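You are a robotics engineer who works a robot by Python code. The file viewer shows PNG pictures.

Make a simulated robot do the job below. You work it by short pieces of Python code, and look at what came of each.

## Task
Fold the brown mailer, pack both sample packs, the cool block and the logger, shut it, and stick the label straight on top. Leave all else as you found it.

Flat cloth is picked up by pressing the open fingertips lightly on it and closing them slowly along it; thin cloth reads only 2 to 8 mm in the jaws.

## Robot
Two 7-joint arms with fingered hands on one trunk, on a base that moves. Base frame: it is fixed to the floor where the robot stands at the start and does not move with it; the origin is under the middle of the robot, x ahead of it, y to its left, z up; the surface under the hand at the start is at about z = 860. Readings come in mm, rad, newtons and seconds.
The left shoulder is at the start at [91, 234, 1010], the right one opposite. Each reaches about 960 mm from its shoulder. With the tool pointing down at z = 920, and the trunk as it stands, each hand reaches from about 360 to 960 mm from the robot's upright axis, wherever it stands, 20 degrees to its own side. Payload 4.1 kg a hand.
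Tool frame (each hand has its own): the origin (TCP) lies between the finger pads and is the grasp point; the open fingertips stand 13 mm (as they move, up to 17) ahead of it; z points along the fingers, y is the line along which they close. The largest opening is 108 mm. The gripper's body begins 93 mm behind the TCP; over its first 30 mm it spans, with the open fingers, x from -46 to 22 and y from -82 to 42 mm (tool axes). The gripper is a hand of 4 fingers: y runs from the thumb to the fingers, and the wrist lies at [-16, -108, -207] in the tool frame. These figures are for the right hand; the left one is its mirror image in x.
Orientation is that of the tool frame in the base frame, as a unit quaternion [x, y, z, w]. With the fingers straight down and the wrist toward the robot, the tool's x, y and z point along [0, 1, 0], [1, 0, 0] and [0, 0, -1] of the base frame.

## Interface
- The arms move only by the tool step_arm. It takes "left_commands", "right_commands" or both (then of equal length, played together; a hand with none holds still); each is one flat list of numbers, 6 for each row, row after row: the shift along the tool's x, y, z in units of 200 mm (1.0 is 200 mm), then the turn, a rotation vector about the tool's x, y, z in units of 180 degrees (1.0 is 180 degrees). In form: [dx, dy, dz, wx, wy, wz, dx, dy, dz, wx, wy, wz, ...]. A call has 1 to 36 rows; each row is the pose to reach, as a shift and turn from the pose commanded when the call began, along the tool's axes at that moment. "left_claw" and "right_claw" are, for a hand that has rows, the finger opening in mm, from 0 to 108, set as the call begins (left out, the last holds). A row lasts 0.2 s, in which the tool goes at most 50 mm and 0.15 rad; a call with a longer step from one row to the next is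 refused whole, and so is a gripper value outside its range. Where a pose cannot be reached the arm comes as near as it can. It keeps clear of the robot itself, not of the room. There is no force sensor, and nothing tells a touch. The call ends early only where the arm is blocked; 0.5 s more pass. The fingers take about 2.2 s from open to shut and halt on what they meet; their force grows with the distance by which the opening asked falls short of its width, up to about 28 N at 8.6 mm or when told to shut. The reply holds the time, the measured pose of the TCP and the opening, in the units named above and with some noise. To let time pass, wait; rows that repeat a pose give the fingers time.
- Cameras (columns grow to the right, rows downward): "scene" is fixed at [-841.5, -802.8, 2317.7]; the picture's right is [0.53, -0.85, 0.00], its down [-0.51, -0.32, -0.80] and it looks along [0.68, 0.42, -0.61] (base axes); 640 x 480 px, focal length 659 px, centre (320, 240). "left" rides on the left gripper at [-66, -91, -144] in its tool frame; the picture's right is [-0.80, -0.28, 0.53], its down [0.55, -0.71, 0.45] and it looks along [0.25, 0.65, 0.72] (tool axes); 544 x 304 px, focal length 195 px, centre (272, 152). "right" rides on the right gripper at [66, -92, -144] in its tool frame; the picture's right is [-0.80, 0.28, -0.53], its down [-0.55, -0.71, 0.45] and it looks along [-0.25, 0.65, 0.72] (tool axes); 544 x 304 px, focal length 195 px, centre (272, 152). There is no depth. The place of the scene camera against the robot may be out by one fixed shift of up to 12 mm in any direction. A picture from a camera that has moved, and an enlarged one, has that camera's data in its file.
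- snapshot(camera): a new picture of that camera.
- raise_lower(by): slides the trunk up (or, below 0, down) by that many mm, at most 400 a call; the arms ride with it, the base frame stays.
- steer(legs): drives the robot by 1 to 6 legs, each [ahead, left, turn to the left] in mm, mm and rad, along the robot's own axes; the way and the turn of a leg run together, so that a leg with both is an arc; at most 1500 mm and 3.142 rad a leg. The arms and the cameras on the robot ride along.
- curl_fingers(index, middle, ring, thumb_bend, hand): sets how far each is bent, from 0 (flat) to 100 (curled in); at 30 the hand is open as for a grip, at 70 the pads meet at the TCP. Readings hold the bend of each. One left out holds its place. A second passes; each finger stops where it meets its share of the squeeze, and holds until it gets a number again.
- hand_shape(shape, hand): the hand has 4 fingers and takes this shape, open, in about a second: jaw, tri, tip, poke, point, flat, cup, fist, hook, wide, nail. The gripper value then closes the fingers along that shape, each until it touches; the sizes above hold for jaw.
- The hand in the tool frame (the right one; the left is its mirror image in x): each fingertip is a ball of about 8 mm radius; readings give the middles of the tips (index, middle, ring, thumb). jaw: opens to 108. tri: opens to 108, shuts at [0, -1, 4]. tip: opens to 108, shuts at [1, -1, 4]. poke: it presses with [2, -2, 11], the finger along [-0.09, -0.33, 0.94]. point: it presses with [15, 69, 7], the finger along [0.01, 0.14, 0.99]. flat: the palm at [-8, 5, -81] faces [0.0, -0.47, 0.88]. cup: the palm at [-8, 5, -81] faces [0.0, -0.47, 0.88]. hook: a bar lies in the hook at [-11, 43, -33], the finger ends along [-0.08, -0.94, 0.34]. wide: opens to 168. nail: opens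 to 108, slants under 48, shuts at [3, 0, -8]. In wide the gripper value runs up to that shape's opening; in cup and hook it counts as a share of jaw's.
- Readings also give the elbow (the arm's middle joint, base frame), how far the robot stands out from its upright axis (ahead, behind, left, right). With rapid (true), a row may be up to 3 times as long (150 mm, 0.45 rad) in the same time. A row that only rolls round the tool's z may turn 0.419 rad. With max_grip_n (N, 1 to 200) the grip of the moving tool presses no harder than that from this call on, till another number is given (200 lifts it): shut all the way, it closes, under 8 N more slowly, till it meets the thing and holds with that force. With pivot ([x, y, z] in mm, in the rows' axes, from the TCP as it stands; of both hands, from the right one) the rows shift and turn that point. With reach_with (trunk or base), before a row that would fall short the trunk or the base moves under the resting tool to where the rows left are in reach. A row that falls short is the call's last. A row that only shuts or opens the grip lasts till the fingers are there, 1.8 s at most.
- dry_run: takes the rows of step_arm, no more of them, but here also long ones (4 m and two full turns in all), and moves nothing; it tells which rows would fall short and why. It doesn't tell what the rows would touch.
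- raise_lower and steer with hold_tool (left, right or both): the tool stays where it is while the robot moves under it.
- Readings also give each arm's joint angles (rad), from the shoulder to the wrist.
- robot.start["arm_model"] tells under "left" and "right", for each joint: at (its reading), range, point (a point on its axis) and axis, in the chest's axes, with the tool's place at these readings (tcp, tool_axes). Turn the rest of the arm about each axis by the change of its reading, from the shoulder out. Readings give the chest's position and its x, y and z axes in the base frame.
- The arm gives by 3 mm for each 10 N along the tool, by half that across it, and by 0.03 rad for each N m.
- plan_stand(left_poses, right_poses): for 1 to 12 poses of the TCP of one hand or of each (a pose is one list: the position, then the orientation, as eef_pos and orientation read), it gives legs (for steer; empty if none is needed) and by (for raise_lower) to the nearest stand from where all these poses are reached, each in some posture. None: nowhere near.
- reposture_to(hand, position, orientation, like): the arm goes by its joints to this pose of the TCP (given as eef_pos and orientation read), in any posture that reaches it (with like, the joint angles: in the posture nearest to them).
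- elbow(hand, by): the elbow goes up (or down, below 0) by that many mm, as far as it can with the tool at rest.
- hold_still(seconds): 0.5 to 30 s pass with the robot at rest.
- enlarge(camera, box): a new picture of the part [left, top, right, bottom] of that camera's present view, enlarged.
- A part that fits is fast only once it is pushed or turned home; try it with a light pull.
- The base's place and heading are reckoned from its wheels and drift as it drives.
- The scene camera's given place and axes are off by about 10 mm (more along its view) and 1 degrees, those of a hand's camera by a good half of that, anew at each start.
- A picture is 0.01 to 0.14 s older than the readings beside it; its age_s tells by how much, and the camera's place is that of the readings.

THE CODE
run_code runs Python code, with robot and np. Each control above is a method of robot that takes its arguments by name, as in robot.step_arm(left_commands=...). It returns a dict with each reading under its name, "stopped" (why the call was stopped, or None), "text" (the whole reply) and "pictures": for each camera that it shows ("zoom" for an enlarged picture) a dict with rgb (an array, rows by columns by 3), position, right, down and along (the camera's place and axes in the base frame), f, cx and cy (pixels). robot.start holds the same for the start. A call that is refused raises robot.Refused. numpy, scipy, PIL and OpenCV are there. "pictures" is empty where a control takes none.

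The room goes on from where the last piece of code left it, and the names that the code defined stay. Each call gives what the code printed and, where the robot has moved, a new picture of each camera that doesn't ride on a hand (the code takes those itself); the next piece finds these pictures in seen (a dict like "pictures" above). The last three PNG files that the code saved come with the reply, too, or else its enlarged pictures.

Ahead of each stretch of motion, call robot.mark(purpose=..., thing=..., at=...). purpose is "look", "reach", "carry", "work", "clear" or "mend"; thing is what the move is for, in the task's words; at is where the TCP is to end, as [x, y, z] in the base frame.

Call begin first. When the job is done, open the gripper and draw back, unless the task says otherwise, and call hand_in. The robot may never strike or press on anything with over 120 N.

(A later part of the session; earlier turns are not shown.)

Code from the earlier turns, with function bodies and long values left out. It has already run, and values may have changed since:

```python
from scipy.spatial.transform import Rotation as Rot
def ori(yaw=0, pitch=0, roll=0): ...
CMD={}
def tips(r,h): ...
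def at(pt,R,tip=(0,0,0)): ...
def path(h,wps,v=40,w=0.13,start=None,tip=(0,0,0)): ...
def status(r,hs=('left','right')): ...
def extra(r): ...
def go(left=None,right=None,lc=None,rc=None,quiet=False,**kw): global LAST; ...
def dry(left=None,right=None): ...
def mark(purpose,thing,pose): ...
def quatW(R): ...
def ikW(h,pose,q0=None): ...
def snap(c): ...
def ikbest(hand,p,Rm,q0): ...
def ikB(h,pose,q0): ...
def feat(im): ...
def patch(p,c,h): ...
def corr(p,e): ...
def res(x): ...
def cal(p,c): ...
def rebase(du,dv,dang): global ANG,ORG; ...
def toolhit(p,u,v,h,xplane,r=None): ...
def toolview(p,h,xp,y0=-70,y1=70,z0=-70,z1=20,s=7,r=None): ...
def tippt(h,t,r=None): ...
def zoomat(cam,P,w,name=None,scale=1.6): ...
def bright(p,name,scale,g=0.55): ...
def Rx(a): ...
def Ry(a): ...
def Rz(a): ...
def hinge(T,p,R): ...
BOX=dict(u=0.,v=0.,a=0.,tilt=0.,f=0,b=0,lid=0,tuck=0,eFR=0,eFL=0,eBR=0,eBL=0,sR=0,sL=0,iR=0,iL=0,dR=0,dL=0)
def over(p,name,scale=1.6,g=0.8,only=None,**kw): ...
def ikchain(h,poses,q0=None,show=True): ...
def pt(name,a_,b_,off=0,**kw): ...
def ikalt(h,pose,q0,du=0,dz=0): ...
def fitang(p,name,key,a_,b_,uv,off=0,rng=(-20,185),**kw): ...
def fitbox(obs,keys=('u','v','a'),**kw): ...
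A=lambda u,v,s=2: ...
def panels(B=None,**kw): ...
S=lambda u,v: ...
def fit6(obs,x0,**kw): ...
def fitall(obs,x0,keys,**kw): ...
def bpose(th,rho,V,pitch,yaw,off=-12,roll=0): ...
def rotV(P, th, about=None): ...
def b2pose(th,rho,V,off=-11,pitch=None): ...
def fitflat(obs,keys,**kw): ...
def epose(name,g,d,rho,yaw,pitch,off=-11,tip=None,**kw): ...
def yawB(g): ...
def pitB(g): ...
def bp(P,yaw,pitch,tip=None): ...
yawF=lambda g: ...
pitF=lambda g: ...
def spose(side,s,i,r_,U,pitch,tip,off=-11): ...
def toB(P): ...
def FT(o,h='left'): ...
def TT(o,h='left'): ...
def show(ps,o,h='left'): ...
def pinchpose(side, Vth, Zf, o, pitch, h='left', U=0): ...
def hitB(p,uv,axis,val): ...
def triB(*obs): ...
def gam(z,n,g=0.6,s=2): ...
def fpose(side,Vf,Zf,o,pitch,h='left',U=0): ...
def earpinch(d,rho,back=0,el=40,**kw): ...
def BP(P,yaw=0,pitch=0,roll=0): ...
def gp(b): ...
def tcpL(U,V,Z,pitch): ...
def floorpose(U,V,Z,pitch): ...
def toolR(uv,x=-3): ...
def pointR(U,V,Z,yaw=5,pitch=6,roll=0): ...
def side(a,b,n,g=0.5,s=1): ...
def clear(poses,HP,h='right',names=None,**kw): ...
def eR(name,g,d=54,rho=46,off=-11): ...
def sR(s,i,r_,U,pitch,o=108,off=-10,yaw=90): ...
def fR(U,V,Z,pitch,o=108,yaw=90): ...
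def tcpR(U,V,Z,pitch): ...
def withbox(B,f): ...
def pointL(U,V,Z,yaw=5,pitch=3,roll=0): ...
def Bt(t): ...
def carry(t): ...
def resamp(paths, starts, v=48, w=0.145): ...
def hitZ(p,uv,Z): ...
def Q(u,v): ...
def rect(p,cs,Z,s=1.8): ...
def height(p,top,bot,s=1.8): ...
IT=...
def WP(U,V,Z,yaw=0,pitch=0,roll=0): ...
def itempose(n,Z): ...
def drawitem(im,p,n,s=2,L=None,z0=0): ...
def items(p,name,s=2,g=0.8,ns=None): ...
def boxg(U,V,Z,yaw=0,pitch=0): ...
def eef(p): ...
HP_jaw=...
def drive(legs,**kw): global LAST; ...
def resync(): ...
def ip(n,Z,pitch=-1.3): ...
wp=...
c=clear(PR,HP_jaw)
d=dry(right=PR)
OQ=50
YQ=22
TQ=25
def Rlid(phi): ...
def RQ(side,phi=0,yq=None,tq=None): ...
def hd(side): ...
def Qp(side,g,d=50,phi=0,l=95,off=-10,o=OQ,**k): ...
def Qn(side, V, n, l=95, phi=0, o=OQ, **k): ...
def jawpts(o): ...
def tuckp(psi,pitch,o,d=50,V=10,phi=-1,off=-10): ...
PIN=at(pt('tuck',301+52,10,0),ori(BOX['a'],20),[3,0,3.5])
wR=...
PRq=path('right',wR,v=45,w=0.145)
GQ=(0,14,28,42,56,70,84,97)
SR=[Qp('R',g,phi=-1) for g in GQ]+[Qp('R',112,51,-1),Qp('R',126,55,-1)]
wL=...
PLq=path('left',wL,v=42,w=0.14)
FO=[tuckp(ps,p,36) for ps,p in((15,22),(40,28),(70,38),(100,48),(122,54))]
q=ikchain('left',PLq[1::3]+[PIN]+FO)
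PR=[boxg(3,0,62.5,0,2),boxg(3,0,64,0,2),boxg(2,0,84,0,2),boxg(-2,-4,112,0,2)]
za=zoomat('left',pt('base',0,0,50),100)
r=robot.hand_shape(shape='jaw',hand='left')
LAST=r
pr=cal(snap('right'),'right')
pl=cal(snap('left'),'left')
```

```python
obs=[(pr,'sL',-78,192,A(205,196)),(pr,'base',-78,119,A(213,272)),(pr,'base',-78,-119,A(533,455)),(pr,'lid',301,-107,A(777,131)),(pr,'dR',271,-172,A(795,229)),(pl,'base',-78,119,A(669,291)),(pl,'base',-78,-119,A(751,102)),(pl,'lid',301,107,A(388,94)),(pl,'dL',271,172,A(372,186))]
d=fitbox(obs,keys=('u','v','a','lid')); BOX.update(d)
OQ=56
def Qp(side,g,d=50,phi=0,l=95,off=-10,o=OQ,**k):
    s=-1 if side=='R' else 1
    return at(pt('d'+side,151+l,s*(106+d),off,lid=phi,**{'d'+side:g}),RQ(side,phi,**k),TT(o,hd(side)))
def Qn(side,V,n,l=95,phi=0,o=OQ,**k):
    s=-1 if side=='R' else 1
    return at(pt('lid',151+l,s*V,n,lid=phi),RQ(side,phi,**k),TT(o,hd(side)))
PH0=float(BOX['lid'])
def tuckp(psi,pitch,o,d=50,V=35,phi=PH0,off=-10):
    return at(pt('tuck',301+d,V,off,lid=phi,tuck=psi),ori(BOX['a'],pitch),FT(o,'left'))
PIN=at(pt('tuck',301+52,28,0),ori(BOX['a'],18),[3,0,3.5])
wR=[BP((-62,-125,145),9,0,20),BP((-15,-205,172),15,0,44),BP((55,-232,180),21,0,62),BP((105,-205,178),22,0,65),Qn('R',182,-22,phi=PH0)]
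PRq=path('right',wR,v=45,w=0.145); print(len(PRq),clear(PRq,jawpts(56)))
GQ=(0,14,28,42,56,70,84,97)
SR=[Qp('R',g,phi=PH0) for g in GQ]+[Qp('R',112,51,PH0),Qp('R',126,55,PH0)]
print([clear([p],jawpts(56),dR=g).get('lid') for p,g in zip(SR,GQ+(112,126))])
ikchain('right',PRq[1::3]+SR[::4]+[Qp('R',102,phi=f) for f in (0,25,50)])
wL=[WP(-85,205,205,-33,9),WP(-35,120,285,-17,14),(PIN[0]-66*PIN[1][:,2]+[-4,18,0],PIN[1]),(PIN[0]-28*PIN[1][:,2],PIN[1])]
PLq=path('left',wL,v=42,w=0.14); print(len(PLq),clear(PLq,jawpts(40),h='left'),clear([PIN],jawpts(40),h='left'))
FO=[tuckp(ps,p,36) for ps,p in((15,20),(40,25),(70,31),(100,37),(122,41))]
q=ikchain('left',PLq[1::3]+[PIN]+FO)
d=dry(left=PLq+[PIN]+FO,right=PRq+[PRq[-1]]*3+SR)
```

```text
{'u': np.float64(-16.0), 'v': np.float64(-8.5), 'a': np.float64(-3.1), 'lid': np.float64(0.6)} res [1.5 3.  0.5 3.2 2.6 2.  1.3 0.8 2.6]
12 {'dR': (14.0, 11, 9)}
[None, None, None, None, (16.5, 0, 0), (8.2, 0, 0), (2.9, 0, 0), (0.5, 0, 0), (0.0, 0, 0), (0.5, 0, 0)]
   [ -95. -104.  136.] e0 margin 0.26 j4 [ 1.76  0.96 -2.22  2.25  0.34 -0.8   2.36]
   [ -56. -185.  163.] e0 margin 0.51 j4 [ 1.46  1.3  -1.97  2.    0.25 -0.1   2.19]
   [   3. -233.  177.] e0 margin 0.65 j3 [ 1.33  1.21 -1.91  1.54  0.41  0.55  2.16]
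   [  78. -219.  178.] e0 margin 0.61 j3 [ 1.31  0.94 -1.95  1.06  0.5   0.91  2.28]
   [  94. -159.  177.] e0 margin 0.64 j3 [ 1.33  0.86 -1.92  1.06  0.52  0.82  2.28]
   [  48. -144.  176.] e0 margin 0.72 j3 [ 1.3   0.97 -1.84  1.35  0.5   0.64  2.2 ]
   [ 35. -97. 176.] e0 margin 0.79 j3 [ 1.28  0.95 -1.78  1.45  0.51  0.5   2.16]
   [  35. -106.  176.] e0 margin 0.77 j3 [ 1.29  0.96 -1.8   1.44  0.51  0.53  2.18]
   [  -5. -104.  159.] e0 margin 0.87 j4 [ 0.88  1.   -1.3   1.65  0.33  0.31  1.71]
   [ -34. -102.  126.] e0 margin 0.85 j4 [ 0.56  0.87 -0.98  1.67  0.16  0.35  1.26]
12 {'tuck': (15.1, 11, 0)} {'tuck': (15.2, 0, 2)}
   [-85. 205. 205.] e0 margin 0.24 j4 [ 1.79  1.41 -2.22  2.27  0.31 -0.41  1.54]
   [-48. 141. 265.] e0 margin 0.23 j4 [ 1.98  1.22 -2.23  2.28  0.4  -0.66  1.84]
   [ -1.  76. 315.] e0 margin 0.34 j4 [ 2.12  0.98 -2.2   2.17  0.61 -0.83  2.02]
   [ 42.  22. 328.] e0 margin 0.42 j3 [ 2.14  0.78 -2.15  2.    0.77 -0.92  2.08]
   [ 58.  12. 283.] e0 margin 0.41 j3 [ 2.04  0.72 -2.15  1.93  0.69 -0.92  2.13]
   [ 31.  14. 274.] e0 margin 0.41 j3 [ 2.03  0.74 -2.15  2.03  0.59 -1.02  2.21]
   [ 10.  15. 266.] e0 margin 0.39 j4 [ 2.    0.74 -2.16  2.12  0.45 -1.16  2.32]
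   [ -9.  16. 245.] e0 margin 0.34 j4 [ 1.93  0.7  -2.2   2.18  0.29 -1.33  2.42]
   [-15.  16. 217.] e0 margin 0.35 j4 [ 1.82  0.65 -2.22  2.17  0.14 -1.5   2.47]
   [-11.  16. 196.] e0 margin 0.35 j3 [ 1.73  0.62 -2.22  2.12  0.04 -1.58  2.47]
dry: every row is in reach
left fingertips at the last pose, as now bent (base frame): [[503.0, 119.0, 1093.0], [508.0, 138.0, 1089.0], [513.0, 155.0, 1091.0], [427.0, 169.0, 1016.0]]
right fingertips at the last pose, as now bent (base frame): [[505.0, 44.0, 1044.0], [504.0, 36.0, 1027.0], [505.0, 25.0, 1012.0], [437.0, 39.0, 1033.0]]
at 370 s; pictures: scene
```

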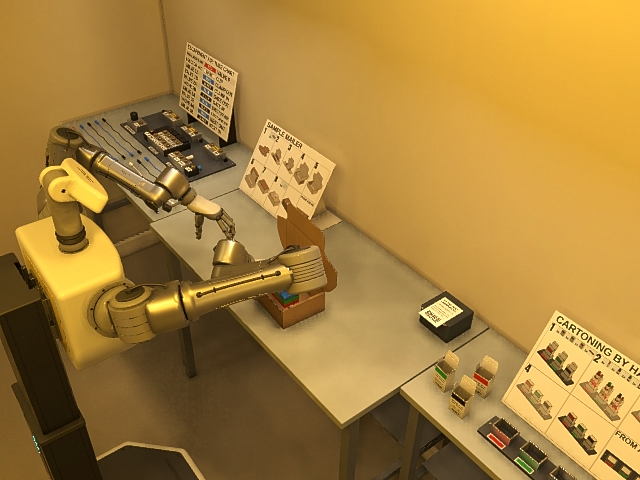

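```python
mark('reach','mailer tuck flap and right side flap',PRq[-1])
r=go(left=PLq,right=PRq,lc=42,rc=56,max_grip_n=200)
pr=cal(snap('right'),'right'); over(pr,'r.png',2,g=0.7)
pl=cal(snap('left'),'left'); over(pl,'l.png',2,g=0.6)
print([toB(x).round(1) for x in tips(LAST,'left')],[toB(x).round(1) for x in tips(LAST,'right')])
S0=snap('scene'); zs=zoomat('scene',pt('base',50,-40,200),150); over(zs,'o1.png',1.6)
```

```text
>> left joints allow a turn about the tool's z of: [4.189, -1.571]
>> right joints allow a turn about the tool's z of: [0.698, -0.524]
t 373.5 stopped None
left pos [ 49.4  13.3 309.1] err [-0.3  0.4 -0.4] rot [ 0.1 -0.2 -0. ] open 43.1 q [ 1.37  0.72 -1.19  1.96  0.57 -1.5   1.47]
   tips tool [[-9.1, 28.4, 4.0], [10.0, 28.6, 3.9], [28.2, 29.7, -0.2], [2.0, -30.0, 3.6]] 
   tips W [[77.1, 2.7, 314.1], [78.3, 21.7, 314.3], [79.1, 39.9, 318.6], [22.2, 16.9, 296.3]]
right pos [ 104.2 -188.2  178.5] err [-0.1 -2.5  1.3] rot [ 0.1 -0.3  0.3] open 54.7 q [ 1.41  0.84 -2.14  1.03  0.72  0.92  2.18]
   tips tool [[9.1, 35.0, 4.1], [-9.6, 34.9, 4.6], [-28.5, 36.2, 0.0], [-3.6, -36.0, 3.3]] 
   tips W [[134.6, -169.6, 185.5], [137.2, -176.6, 168.4], [142.7, -187.6, 153.2], [69.8, -198.6, 173.3]]
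[array([ 92.3,  16.3, 314.1]), array([ 92.5,  35.4, 314.3]), array([ 92.3,  53.6, 318.6]), array([ 36.7,  27.5, 296.3])] [array([ 159.2, -152.6,  185.5]), array([ 162.2, -159.4,  168.4]), array([ 168.2, -170.2,  153.2]), array([  96. , -185.1,  173.3])]
at 374 s; pictures: scene, r.png, l.png, o1.png
```

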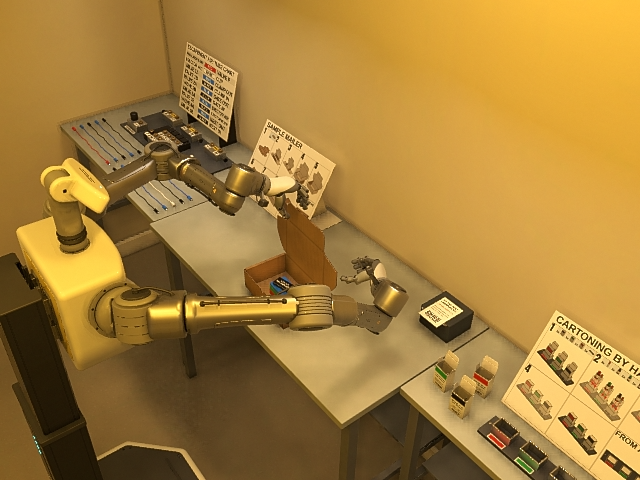

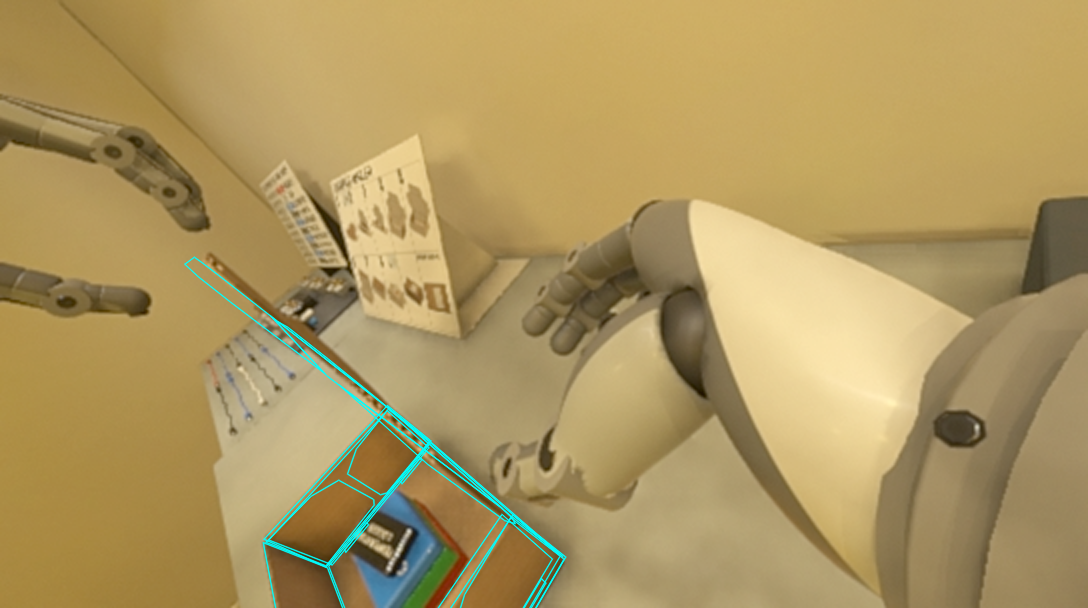

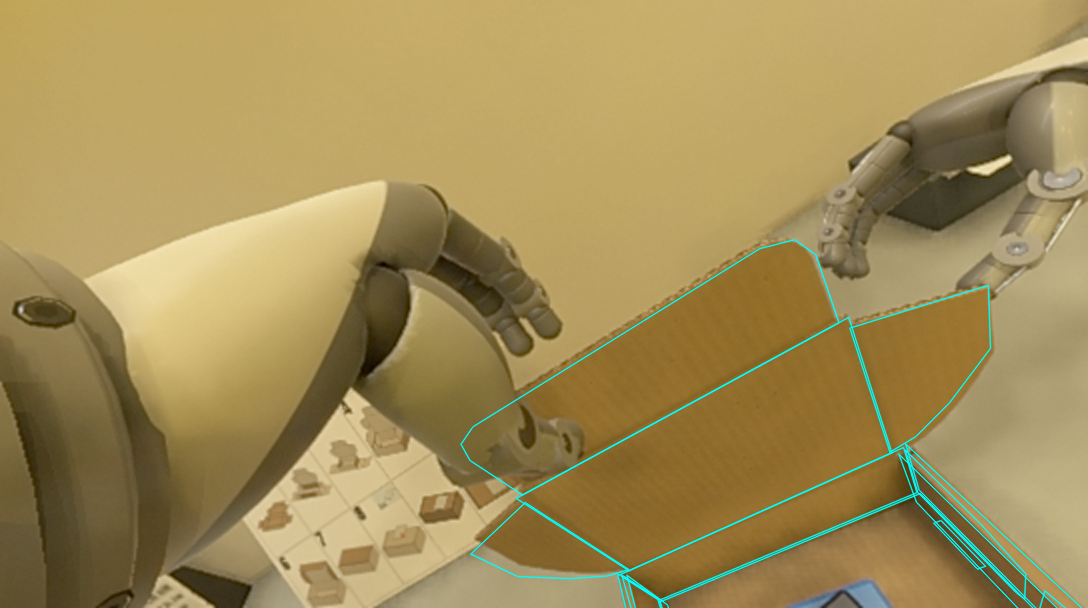

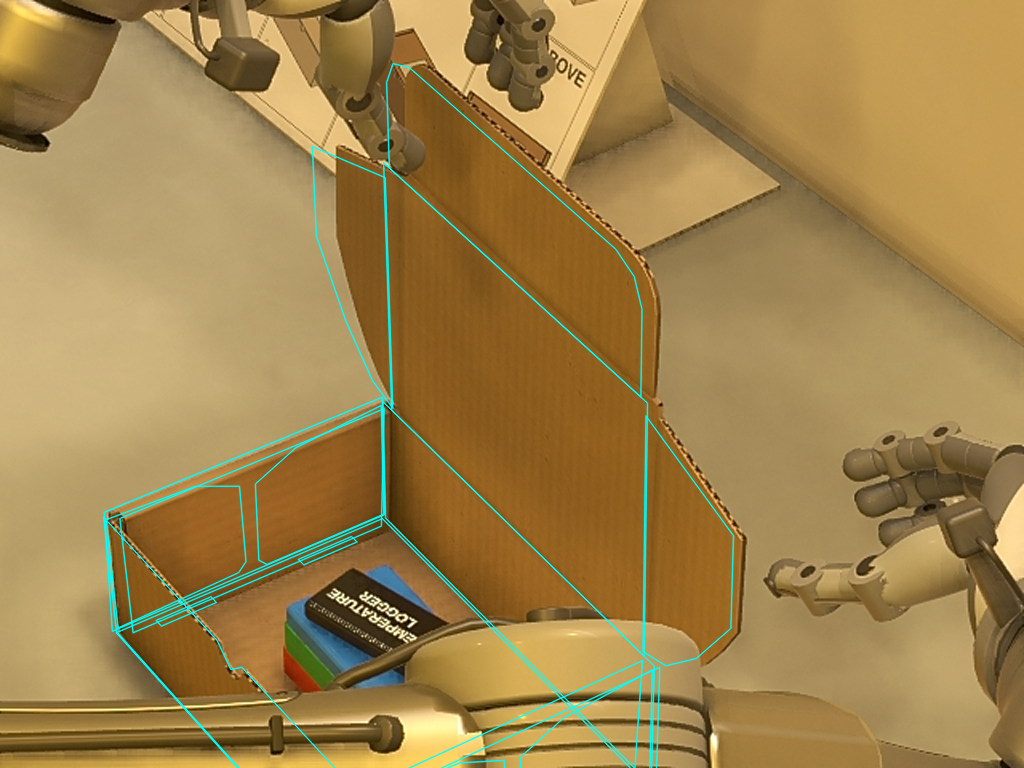

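```python
BOX.update(lid=-1.3); PH0=-1.3
PIN=at(pt('tuck',301+52,28,0),ori(BOX['a'],18),[3,0,3.5])
PL=[(PIN[0]-k*PIN[1][:,2],PIN[1]) for k in (17,7,0)]
mark('reach','mailer tuck flap',PIN)
r=go(left=PL,right=[Qn('R',174,-21,phi=PH0),Qn('R',166,-20,phi=PH0),Qn('R',160,-18,phi=PH0)],quiet=True)
r=go(left=[PIN]*2,lc=0,max_grip_n=8)
pr=cal(snap('right'),'right'); over(pr,'r.png',2,g=0.7)
print([toB(x).round(1) for x in tips(LAST,'left')],[toB(x).round(1) for x in tips(LAST,'right')])
S0=snap('scene'); zs=zoomat('scene',pt('base',50,-40,200),150); over(zs,'o1.png',1.6)
```

```text
>> left joints allow a turn about the tool's z of: [4.014, -1.745]
>> right joints allow a turn about the tool's z of: [0.698, -0.524]
>> left joints allow a turn about the tool's z of: [4.014, -1.745]
t 378.0 stopped None
left pos [ 64.9  10.9 284. ] err [ 0.1 -1.1  1.2] rot [0.1 0.1 0.1] open 0.0 q [ 1.35  0.7  -1.23  1.9   0.53 -1.45  1.47]
   tips tool [[-8.8, 3.4, 5.1], [9.7, 3.9, 3.0], [27.9, 3.1, 1.3], [-0.1, -12.4, 2.6]] 
   tips W [[69.3, 1.9, 280.2], [70.1, 20.4, 282.4], [69.8, 38.6, 283.8], [54.0, 11.4, 277.7]]
[array([ 84.5,  15.1, 280.2]), array([ 84.3,  33.6, 282.4]), array([ 83. ,  51.8, 283.8]), array([ 68.7,  23.8, 277.7])] [array([ 157.7, -130.6,  182.9]), array([ 160.2, -137.5,  165.7]), array([ 165.7, -148.2,  150.4]), array([  94.1, -163. ,  172.8])]
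at 378 s; pictures: scene, r.png, o1.png
```

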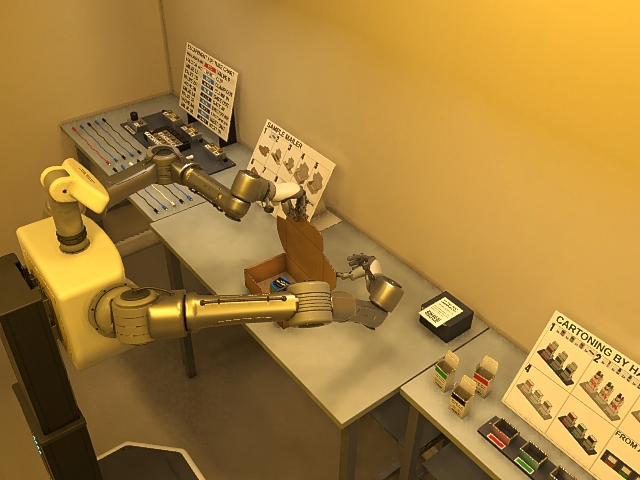

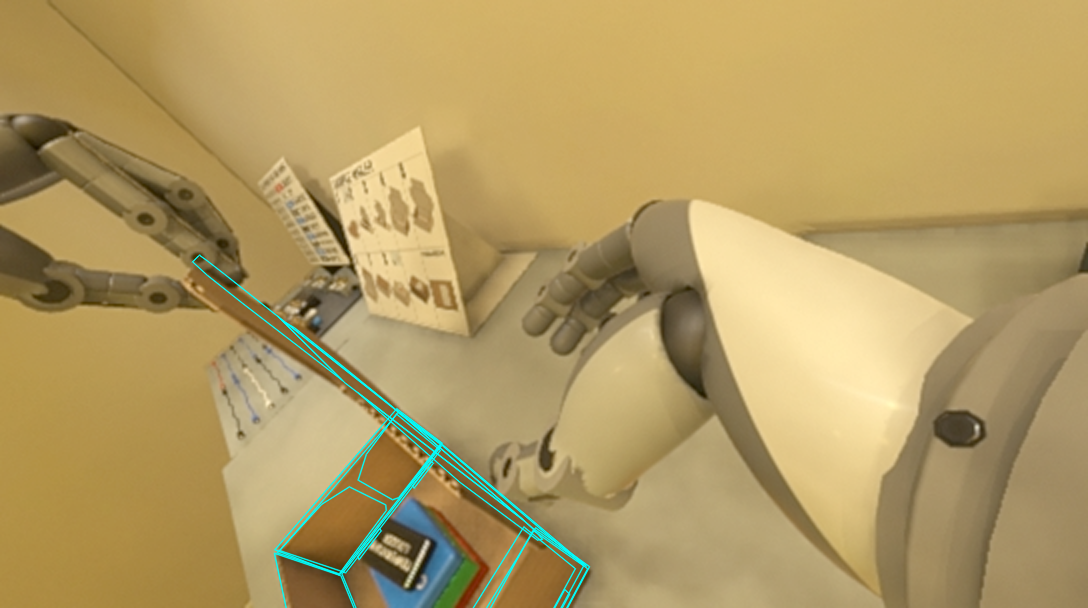

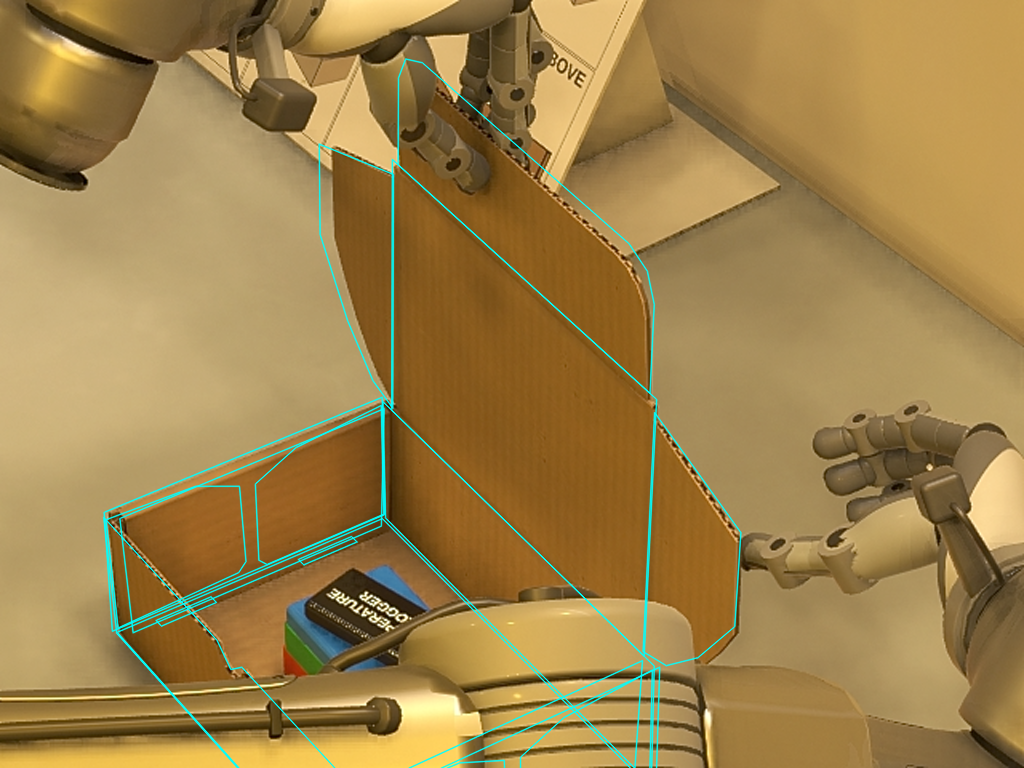

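```python
PH0=0.0; BOX.update(lid=0,tuck=7)
SR=[Qp('R',g,d,PH0) for g,d in((2,47),(15,46),(29,46),(43,46),(57,46),(71,46),(85,47),(98,48),(112,50),(124,53))]
mark('work','mailer right side flap of the lid',SR[-1])
r=go(right=SR)
BOX.update(dR=124)
pr=cal(snap('right'),'right'); over(pr,'r.png',2,g=0.7)
pl=cal(snap('left'),'left'); over(pl,'l.png',2,g=0.6)
print([toB(x).round(1) for x in tips(LAST,'left')],[toB(x).round(1) for x in tips(LAST,'right')])
S0=snap('scene'); zs=zoomat('scene',pt('base',50,-40,170),150); over(zs,'o1.png',1.6)
```

```text
>> right joints allow a turn about the tool's z of: [0.698, -1.222]
t 380.5 stopped None
right pos [ 35.6 -90.3 179.5] err [-1.9 -4.9  3. ] rot [-0.1 -0.   0.8] open 59.5 q [ 1.44  0.93 -1.99  1.52  0.81  0.53  1.96]
   tips tool [[9.1, 35.0, 4.1], [-9.6, 34.9, 4.6], [-28.5, 36.2, 0.0], [-5.5, -43.3, 1.7]] 
   tips W [[66.1, -71.4, 186.0], [68.5, -78.5, 168.8], [73.8, -89.5, 153.7], [-4.9, -105.6, 173.8]]
[array([ 80.5,  18.6, 279.1]), array([ 87. ,  36.9, 279.9]), array([ 93.4,  54.1, 283.1]), array([ 65.1,  26.7, 274.3])] [array([ 85.3, -58.3, 186. ]), array([ 88.1, -65.2, 168.8]), array([ 94. , -76. , 153.7]), array([ 16.4, -96.3, 173.8])]
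at 381 s; pictures: scene, r.png, l.png, o1.png
```

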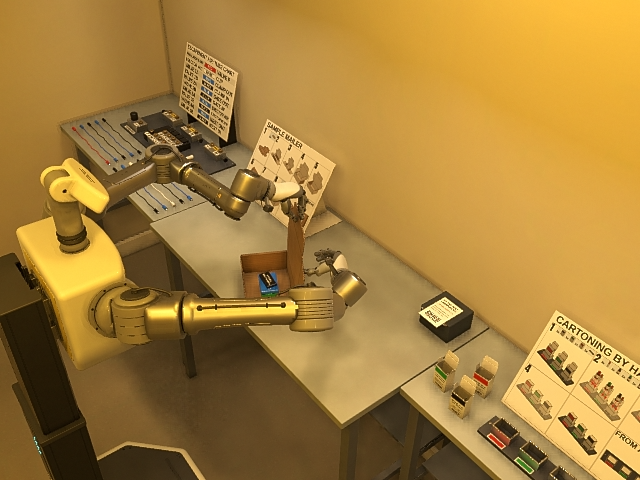

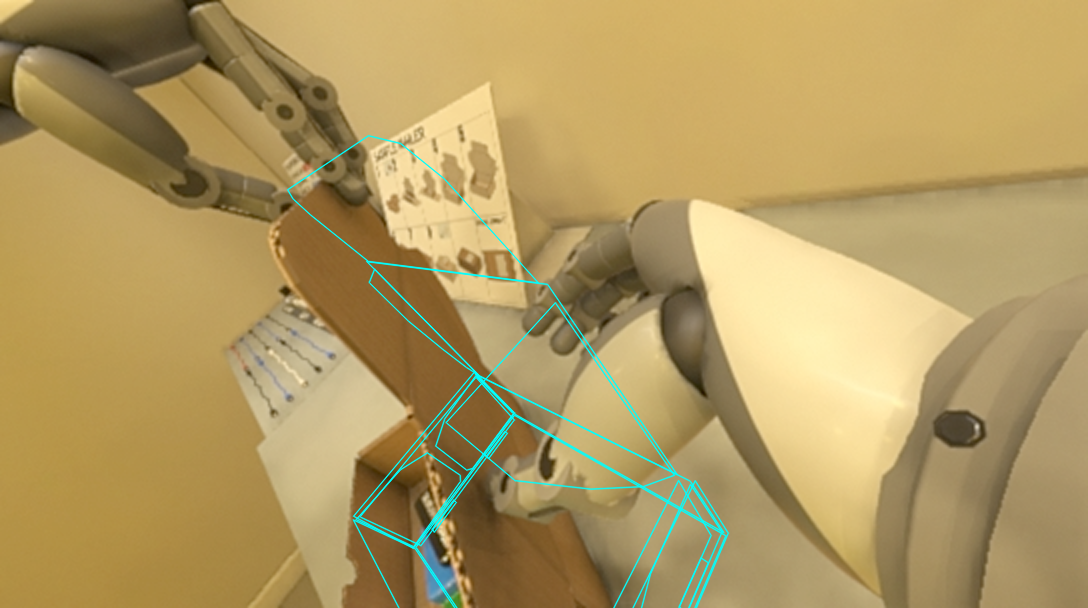

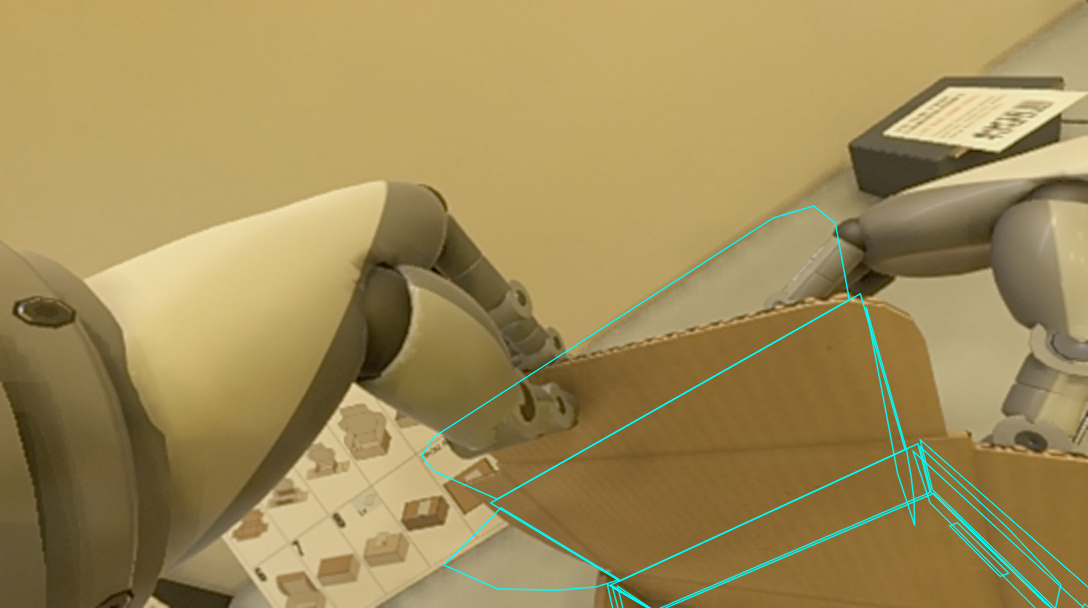

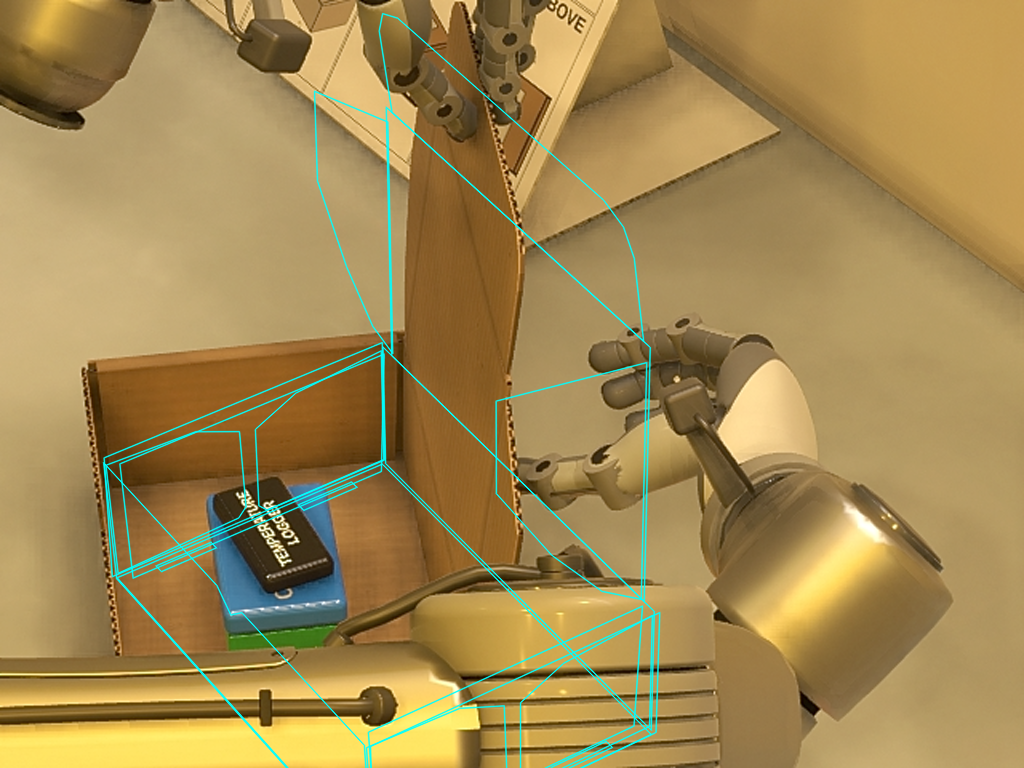

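```python
obs=[(zs,'sL',-78,192,S(88,363)),(zs,'sL',78,192,S(403,332)),(zs,'lid',301,-107,S(509,378)),(zs,'lid',301,107,S(420,112)),(pl,'lid',301,-107,A(968,433)),(pl,'lid',301,107,A(487,466)),(pl,'dL',271,172,A(444,481)),(pr,'lid',301,-107,A(410,408)),(pr,'sL',-78,192,A(357,458)),(pr,'tuck',364,-96,A(275,235)),(pl,'tuck',364,-96,A(905,310)),(zs,'tuck',364,-96,S(521,240))]
BOX.update(u=-25,v=30,a=-30,dR=10)
d=fitbox(obs,keys=('u','v','a','lid','tuck')); BOX.update(d)
over(zs,'o1.png',1.6); over(pl,'l.png',2,g=0.6); over(pr,'r.png',2,g=0.7)
print([toB(x).round(1) for x in tips(LAST,'left')],[toB(x).round(1) for x in tips(LAST,'right')]); status(LAST)
```

```text
{'u': np.float64(-39.2), 'v': np.float64(37.8), 'a': np.float64(-27.0), 'lid': np.float64(-5.8), 'tuck': np.float64(-0.6)} res [ 0.9  1.3  0.7 10.1  2.6  2.7 12.3  2.6  2.5  4.1  7.1  2.8]
[array([107.8,  18.8, 279.1]), array([106.3,  38.1, 279.9]), array([105.3,  56.5, 283.1]), array([ 90.4,  20. , 274.3])] [array([143.3, -49.6, 186. ]), array([148.6, -54.8, 168.8]), array([158.4, -62.2, 153.7]), array([  95.5, -112.2,  173.8])]
t 380.5 stopped None
left pos [ 64.8  14.  282.6] err [-0.   1.9 -0.2] rot [ 0.3  0.3 -0.8] open 0.0 q [ 1.35  0.71 -1.23  1.91  0.55 -1.43  1.46]
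   tips tool [[-8.3, 0.1, 3.7], [10.1, 6.2, 4.9], [27.4, 13.1, 3.8], [-0.4, -16.2, 3.6]] 
   tips W [[65.5, 5.6, 279.1], [72.9, 23.5, 279.9], [80.3, 40.4, 283.1], [50.5, 14.6, 274.3]]
right pos [ 35.6 -90.3 179.5] err [-1.9 -4.9  3. ] rot [-0.1 -0.   0.8] open 59.5 q [ 1.44  0.93 -1.99  1.52  0.81  0.53  1.96]
   tips tool [[9.1, 35.0, 4.1], [-9.6, 34.9, 4.6], [-28.5, 36.2, 0.0], [-5.5, -43.3, 1.7]] 
   tips W [[66.1, -71.4, 186.0], [68.5, -78.5, 168.8], [73.8, -89.5, 153.7], [-4.9, -105.6, 173.8]]
at 381 s; pictures: o1.png, l.png, r.png
```

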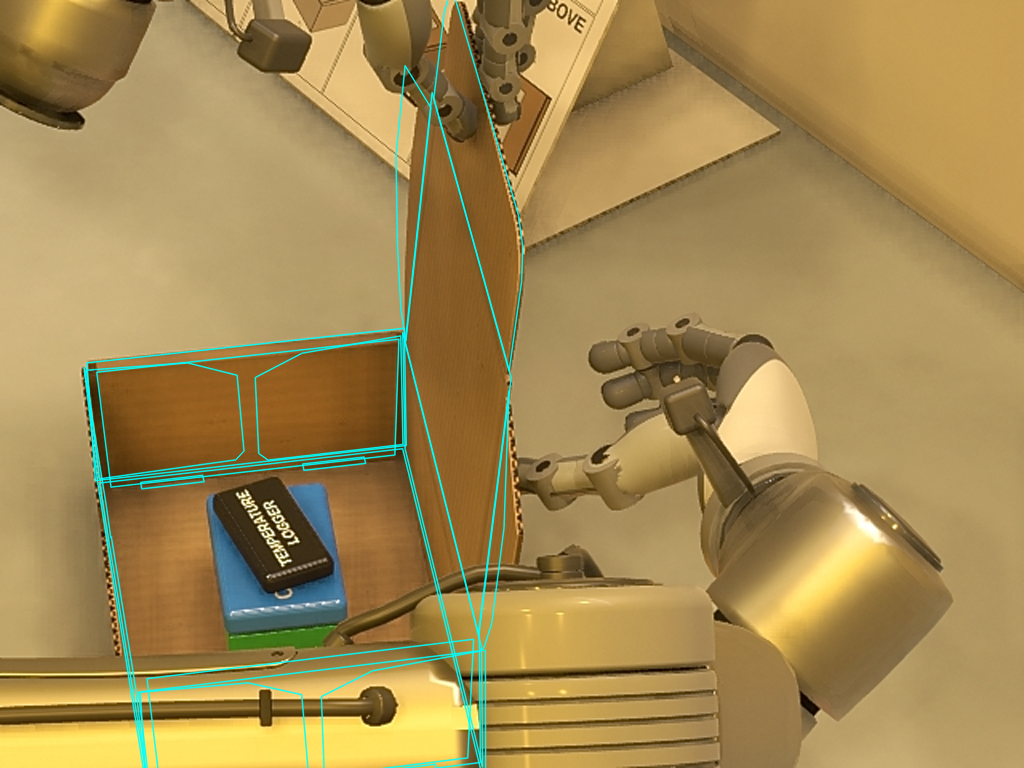

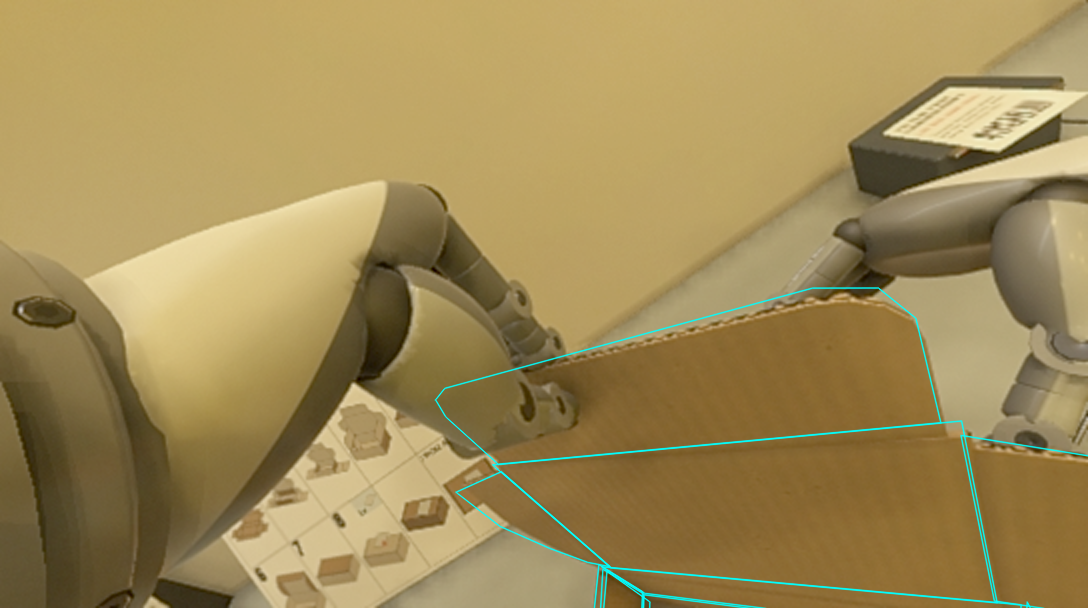

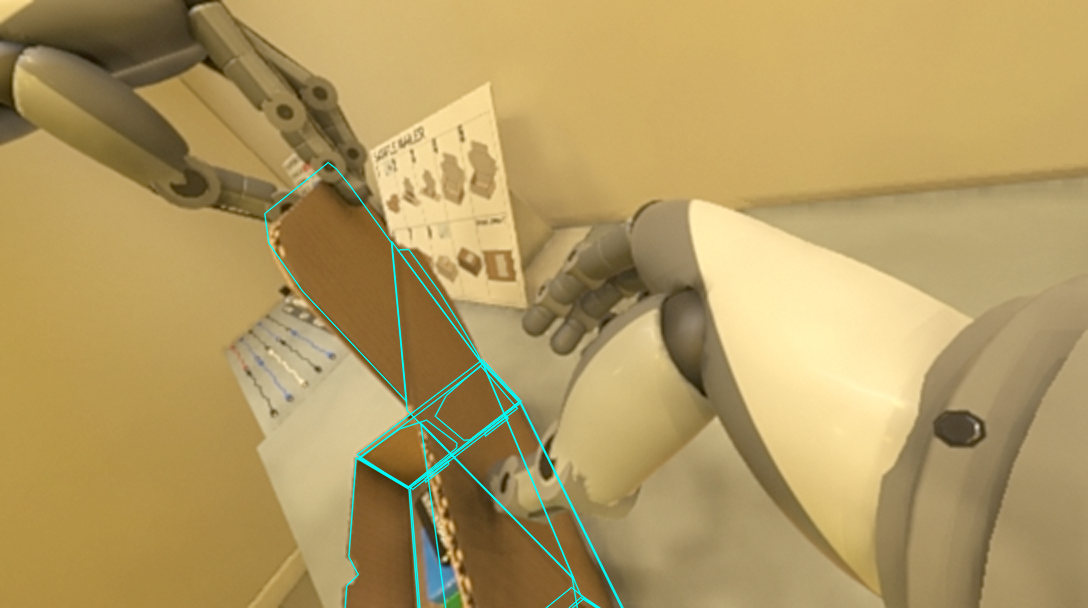

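```python
BOX.update(dR=4)
cr=CMD['right']; nb=Rz(BOX['a'])@np.array([1,0,0.]); vb=Rz(BOX['a'])@np.array([0,1,0.])
PR=[(cr[0]+6*nb-4*vb,cr[1]),(cr[0]+16*nb-12*vb,cr[1])]
wp=[at(pt('base',118,-160,172),ori(8,0,65),TT(56,'right')),at(pt('base',112,-205,172),ori(-6,0,65),TT(56,'right'))]
PR+=path('right',wp,start=PR[-1],v=35,w=0.13); print(len(PR),clear(PR[1:],jawpts(56)))
d=dry(right=PR)
if 'every row' in d['text']:
    mark('mend','mailer right side flap of the lid',PR[-1])
    r=go(right=PR); status(r,['left'])
    pr=cal(snap('right'),'right'); over(pr,'r.png',2,g=0.7)
    pl=cal(snap('left'),'left'); over(pl,'l.png',2,g=0.6)
    S0=snap('scene'); zs=zoomat('scene',pt('base',30,-20,130),150); over(zs,'o1.png',1.6)
```

```text
6 {'lid': (19.3, 0, 9), 'dR': (19.3, 0, 9)}
dry: every row is in reach
right fingertips at the last pose, as now bent (base frame): [[434.0, -71.0, 1045.0], [431.0, -78.0, 1028.0], [427.0, -89.0, 1013.0], [361.0, -44.0, 1033.0]]
>> right joints allow a turn about the tool's z of: [2.967, -6.283]
t 383.1 stopped None
right pos [   1.9 -201.6  179.1] err [ 0.2 -1.   1.5] rot [ 0.  -0.   0.4] open 55.6 q [ 0.62  1.14 -0.91  1.95  0.87 -0.21  1.62]
   tips tool [[9.1, 35.0, 4.1], [-9.6, 34.9, 4.6], [-28.5, 36.2, 0.0], [-4.1, -35.9, 2.9]] 
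   tips W [[37.5, -197.5, 185.6], [36.6, -204.9, 168.5], [36.7, -217.1, 153.3], [-33.8, -197.2, 174.1]]
t 383.1 stopped None
left pos [ 64.2  11.8 281.7] err [-0.7 -0.2 -1.1] rot [ 0.1  0.  -0.3] open 0.0 q [ 1.35  0.71 -1.23  1.9   0.54 -1.44  1.47]
   tips tool [[-9.3, 1.9, 3.6], [10.7, 5.2, 4.0], [27.7, 8.6, 0.8], [-0.5, -13.1, 2.9]] 
   tips W [[66.5, 2.4, 278.8], [71.0, 22.1, 279.5], [74.3, 39.0, 283.7], [52.6, 12.0, 274.9]]
at 383 s; pictures: scene, r.png, l.png, o1.png
```

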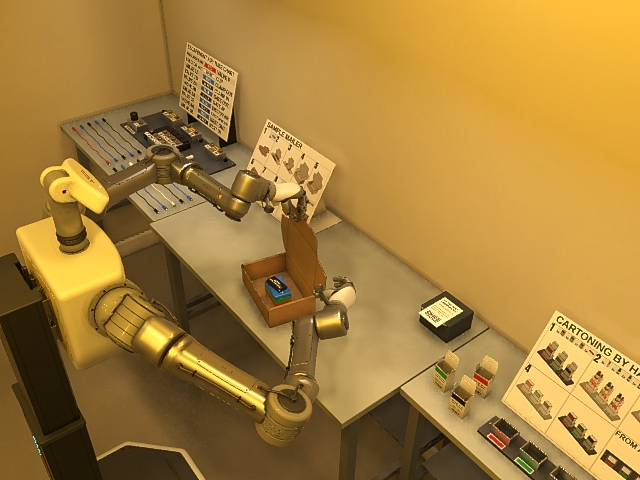

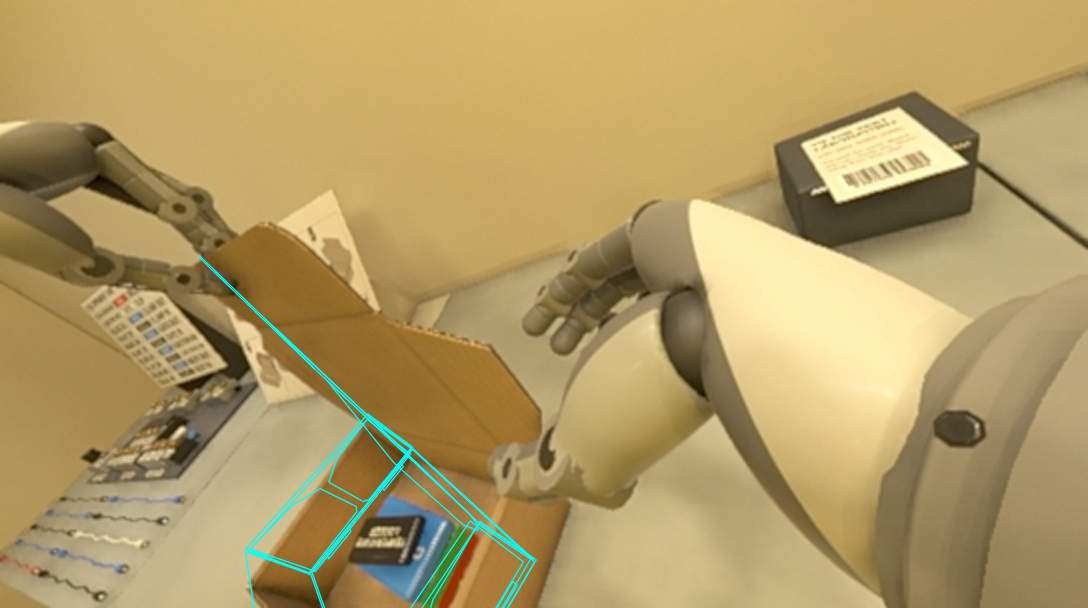

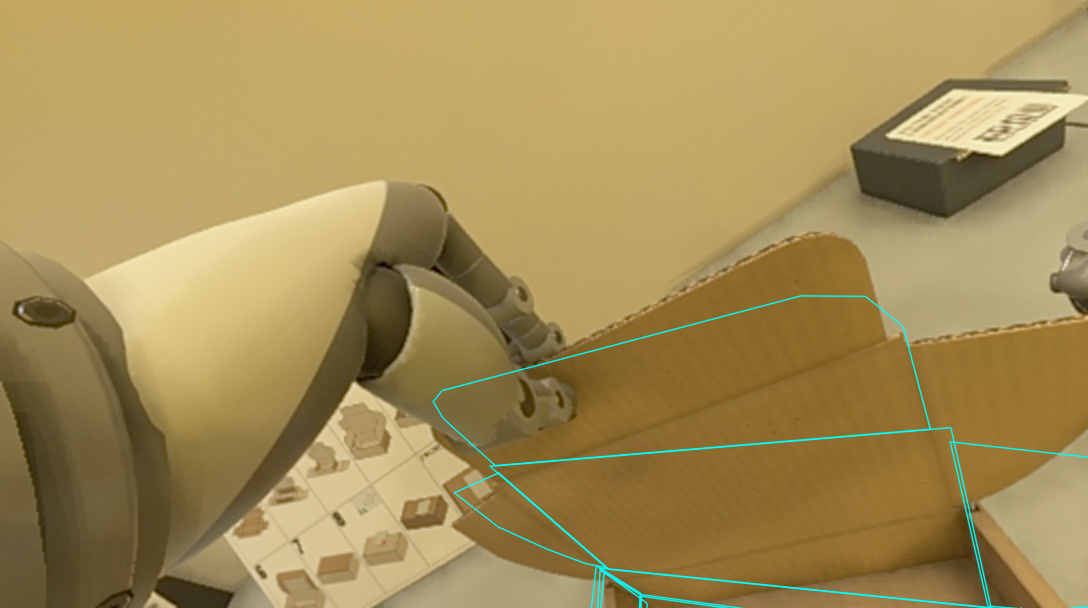

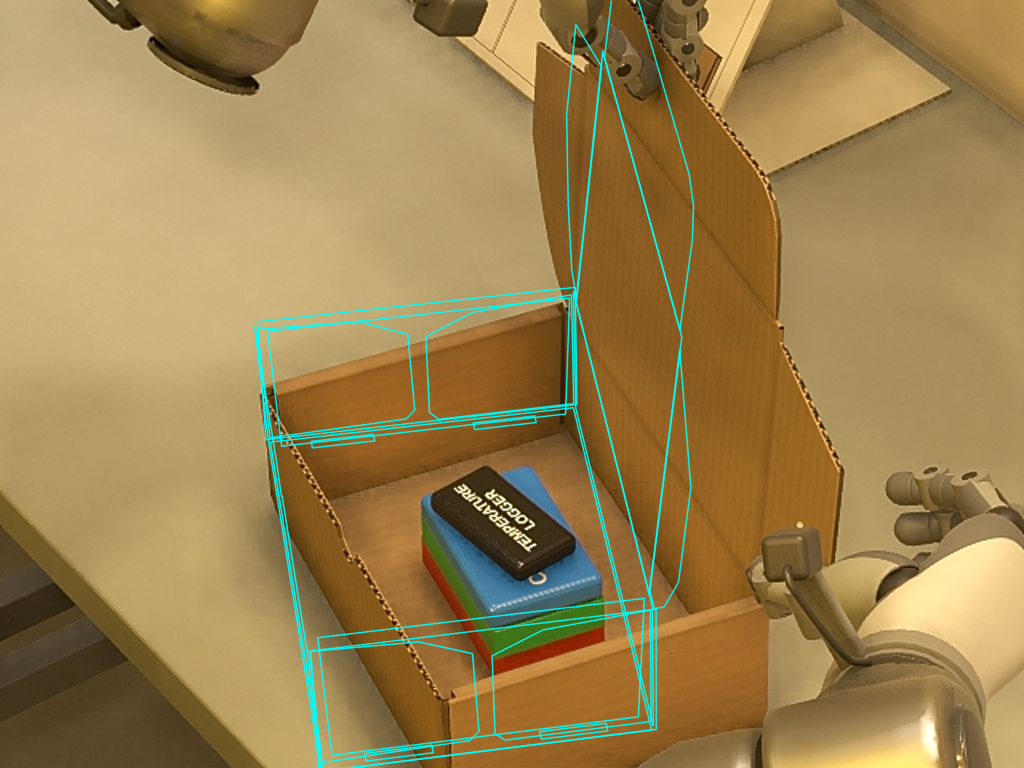

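```python
obs=[(zs,'sL',-78,192,S(266,388)),(zs,'sL',78,192,S(562,302)),(zs,'sR',-78,-192,S(452,700)),(zs,'lid',301,-107,S(780,322)),(zs,'lid',301,107,S(585,62)),(pl,'lid',301,-107,A(900,333)),(pr,'lid',301,-107,A(378,312)),(pr,'sL',-78,192,A(250,590)),(pr,'tuck',364,-96,A(280,229)),(pl,'tuck',364,-96,A(848,240)),(zs,'tuck',364,-96,S(775,198)),
     (zs,'dR',271,-172,S(843,468)),(pr,'dR',271,-172,A(490,345)),(pr,'dR',217,-172,A(541,410)),(zs,'dL',271,172,S(538,44)),(pl,'dL',271,172,A(453,524))]
BOX.update(u=-30,v=8,a=-13)
d=fitbox(obs,keys=('u','v','a','lid','tuck','dR','dL')); BOX.update(d)
over(zs,'o1.png',1.6); over(pl,'l.png',2,g=0.6); over(pr,'r.png',2,g=0.7)
print([toB(x).round(1) for x in tips(LAST,'left')],[toB(x).round(1) for x in tips(LAST,'right')])
```

```text
{'u': np.float64(-29.6), 'v': np.float64(2.6), 'a': np.float64(-12.0), 'lid': np.float64(-4.2), 'tuck': np.float64(5.8), 'dR': np.float64(0.1), 'dL': np.float64(-5.9)} res [2.1 1.1 1.  2.  2.1 2.8 2.  3.8 4.1 5.4 3.3 1.1 0.9 1.  2.  1.3]
[array([ 94.1,  19.9, 278.8]), array([ 94.3,  40.1, 279.5]), array([ 94. ,  57.3, 283.7]), array([ 78.4,  26.4, 274.9])] [array([ 107.3, -181.6,  185.6]), array([ 108.1, -189. ,  168.5]), array([ 110.7, -201. ,  153.3]), array([  37.6, -196.2,  174.1])]
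at 383 s; pictures: o1.png, l.png, r.png
```

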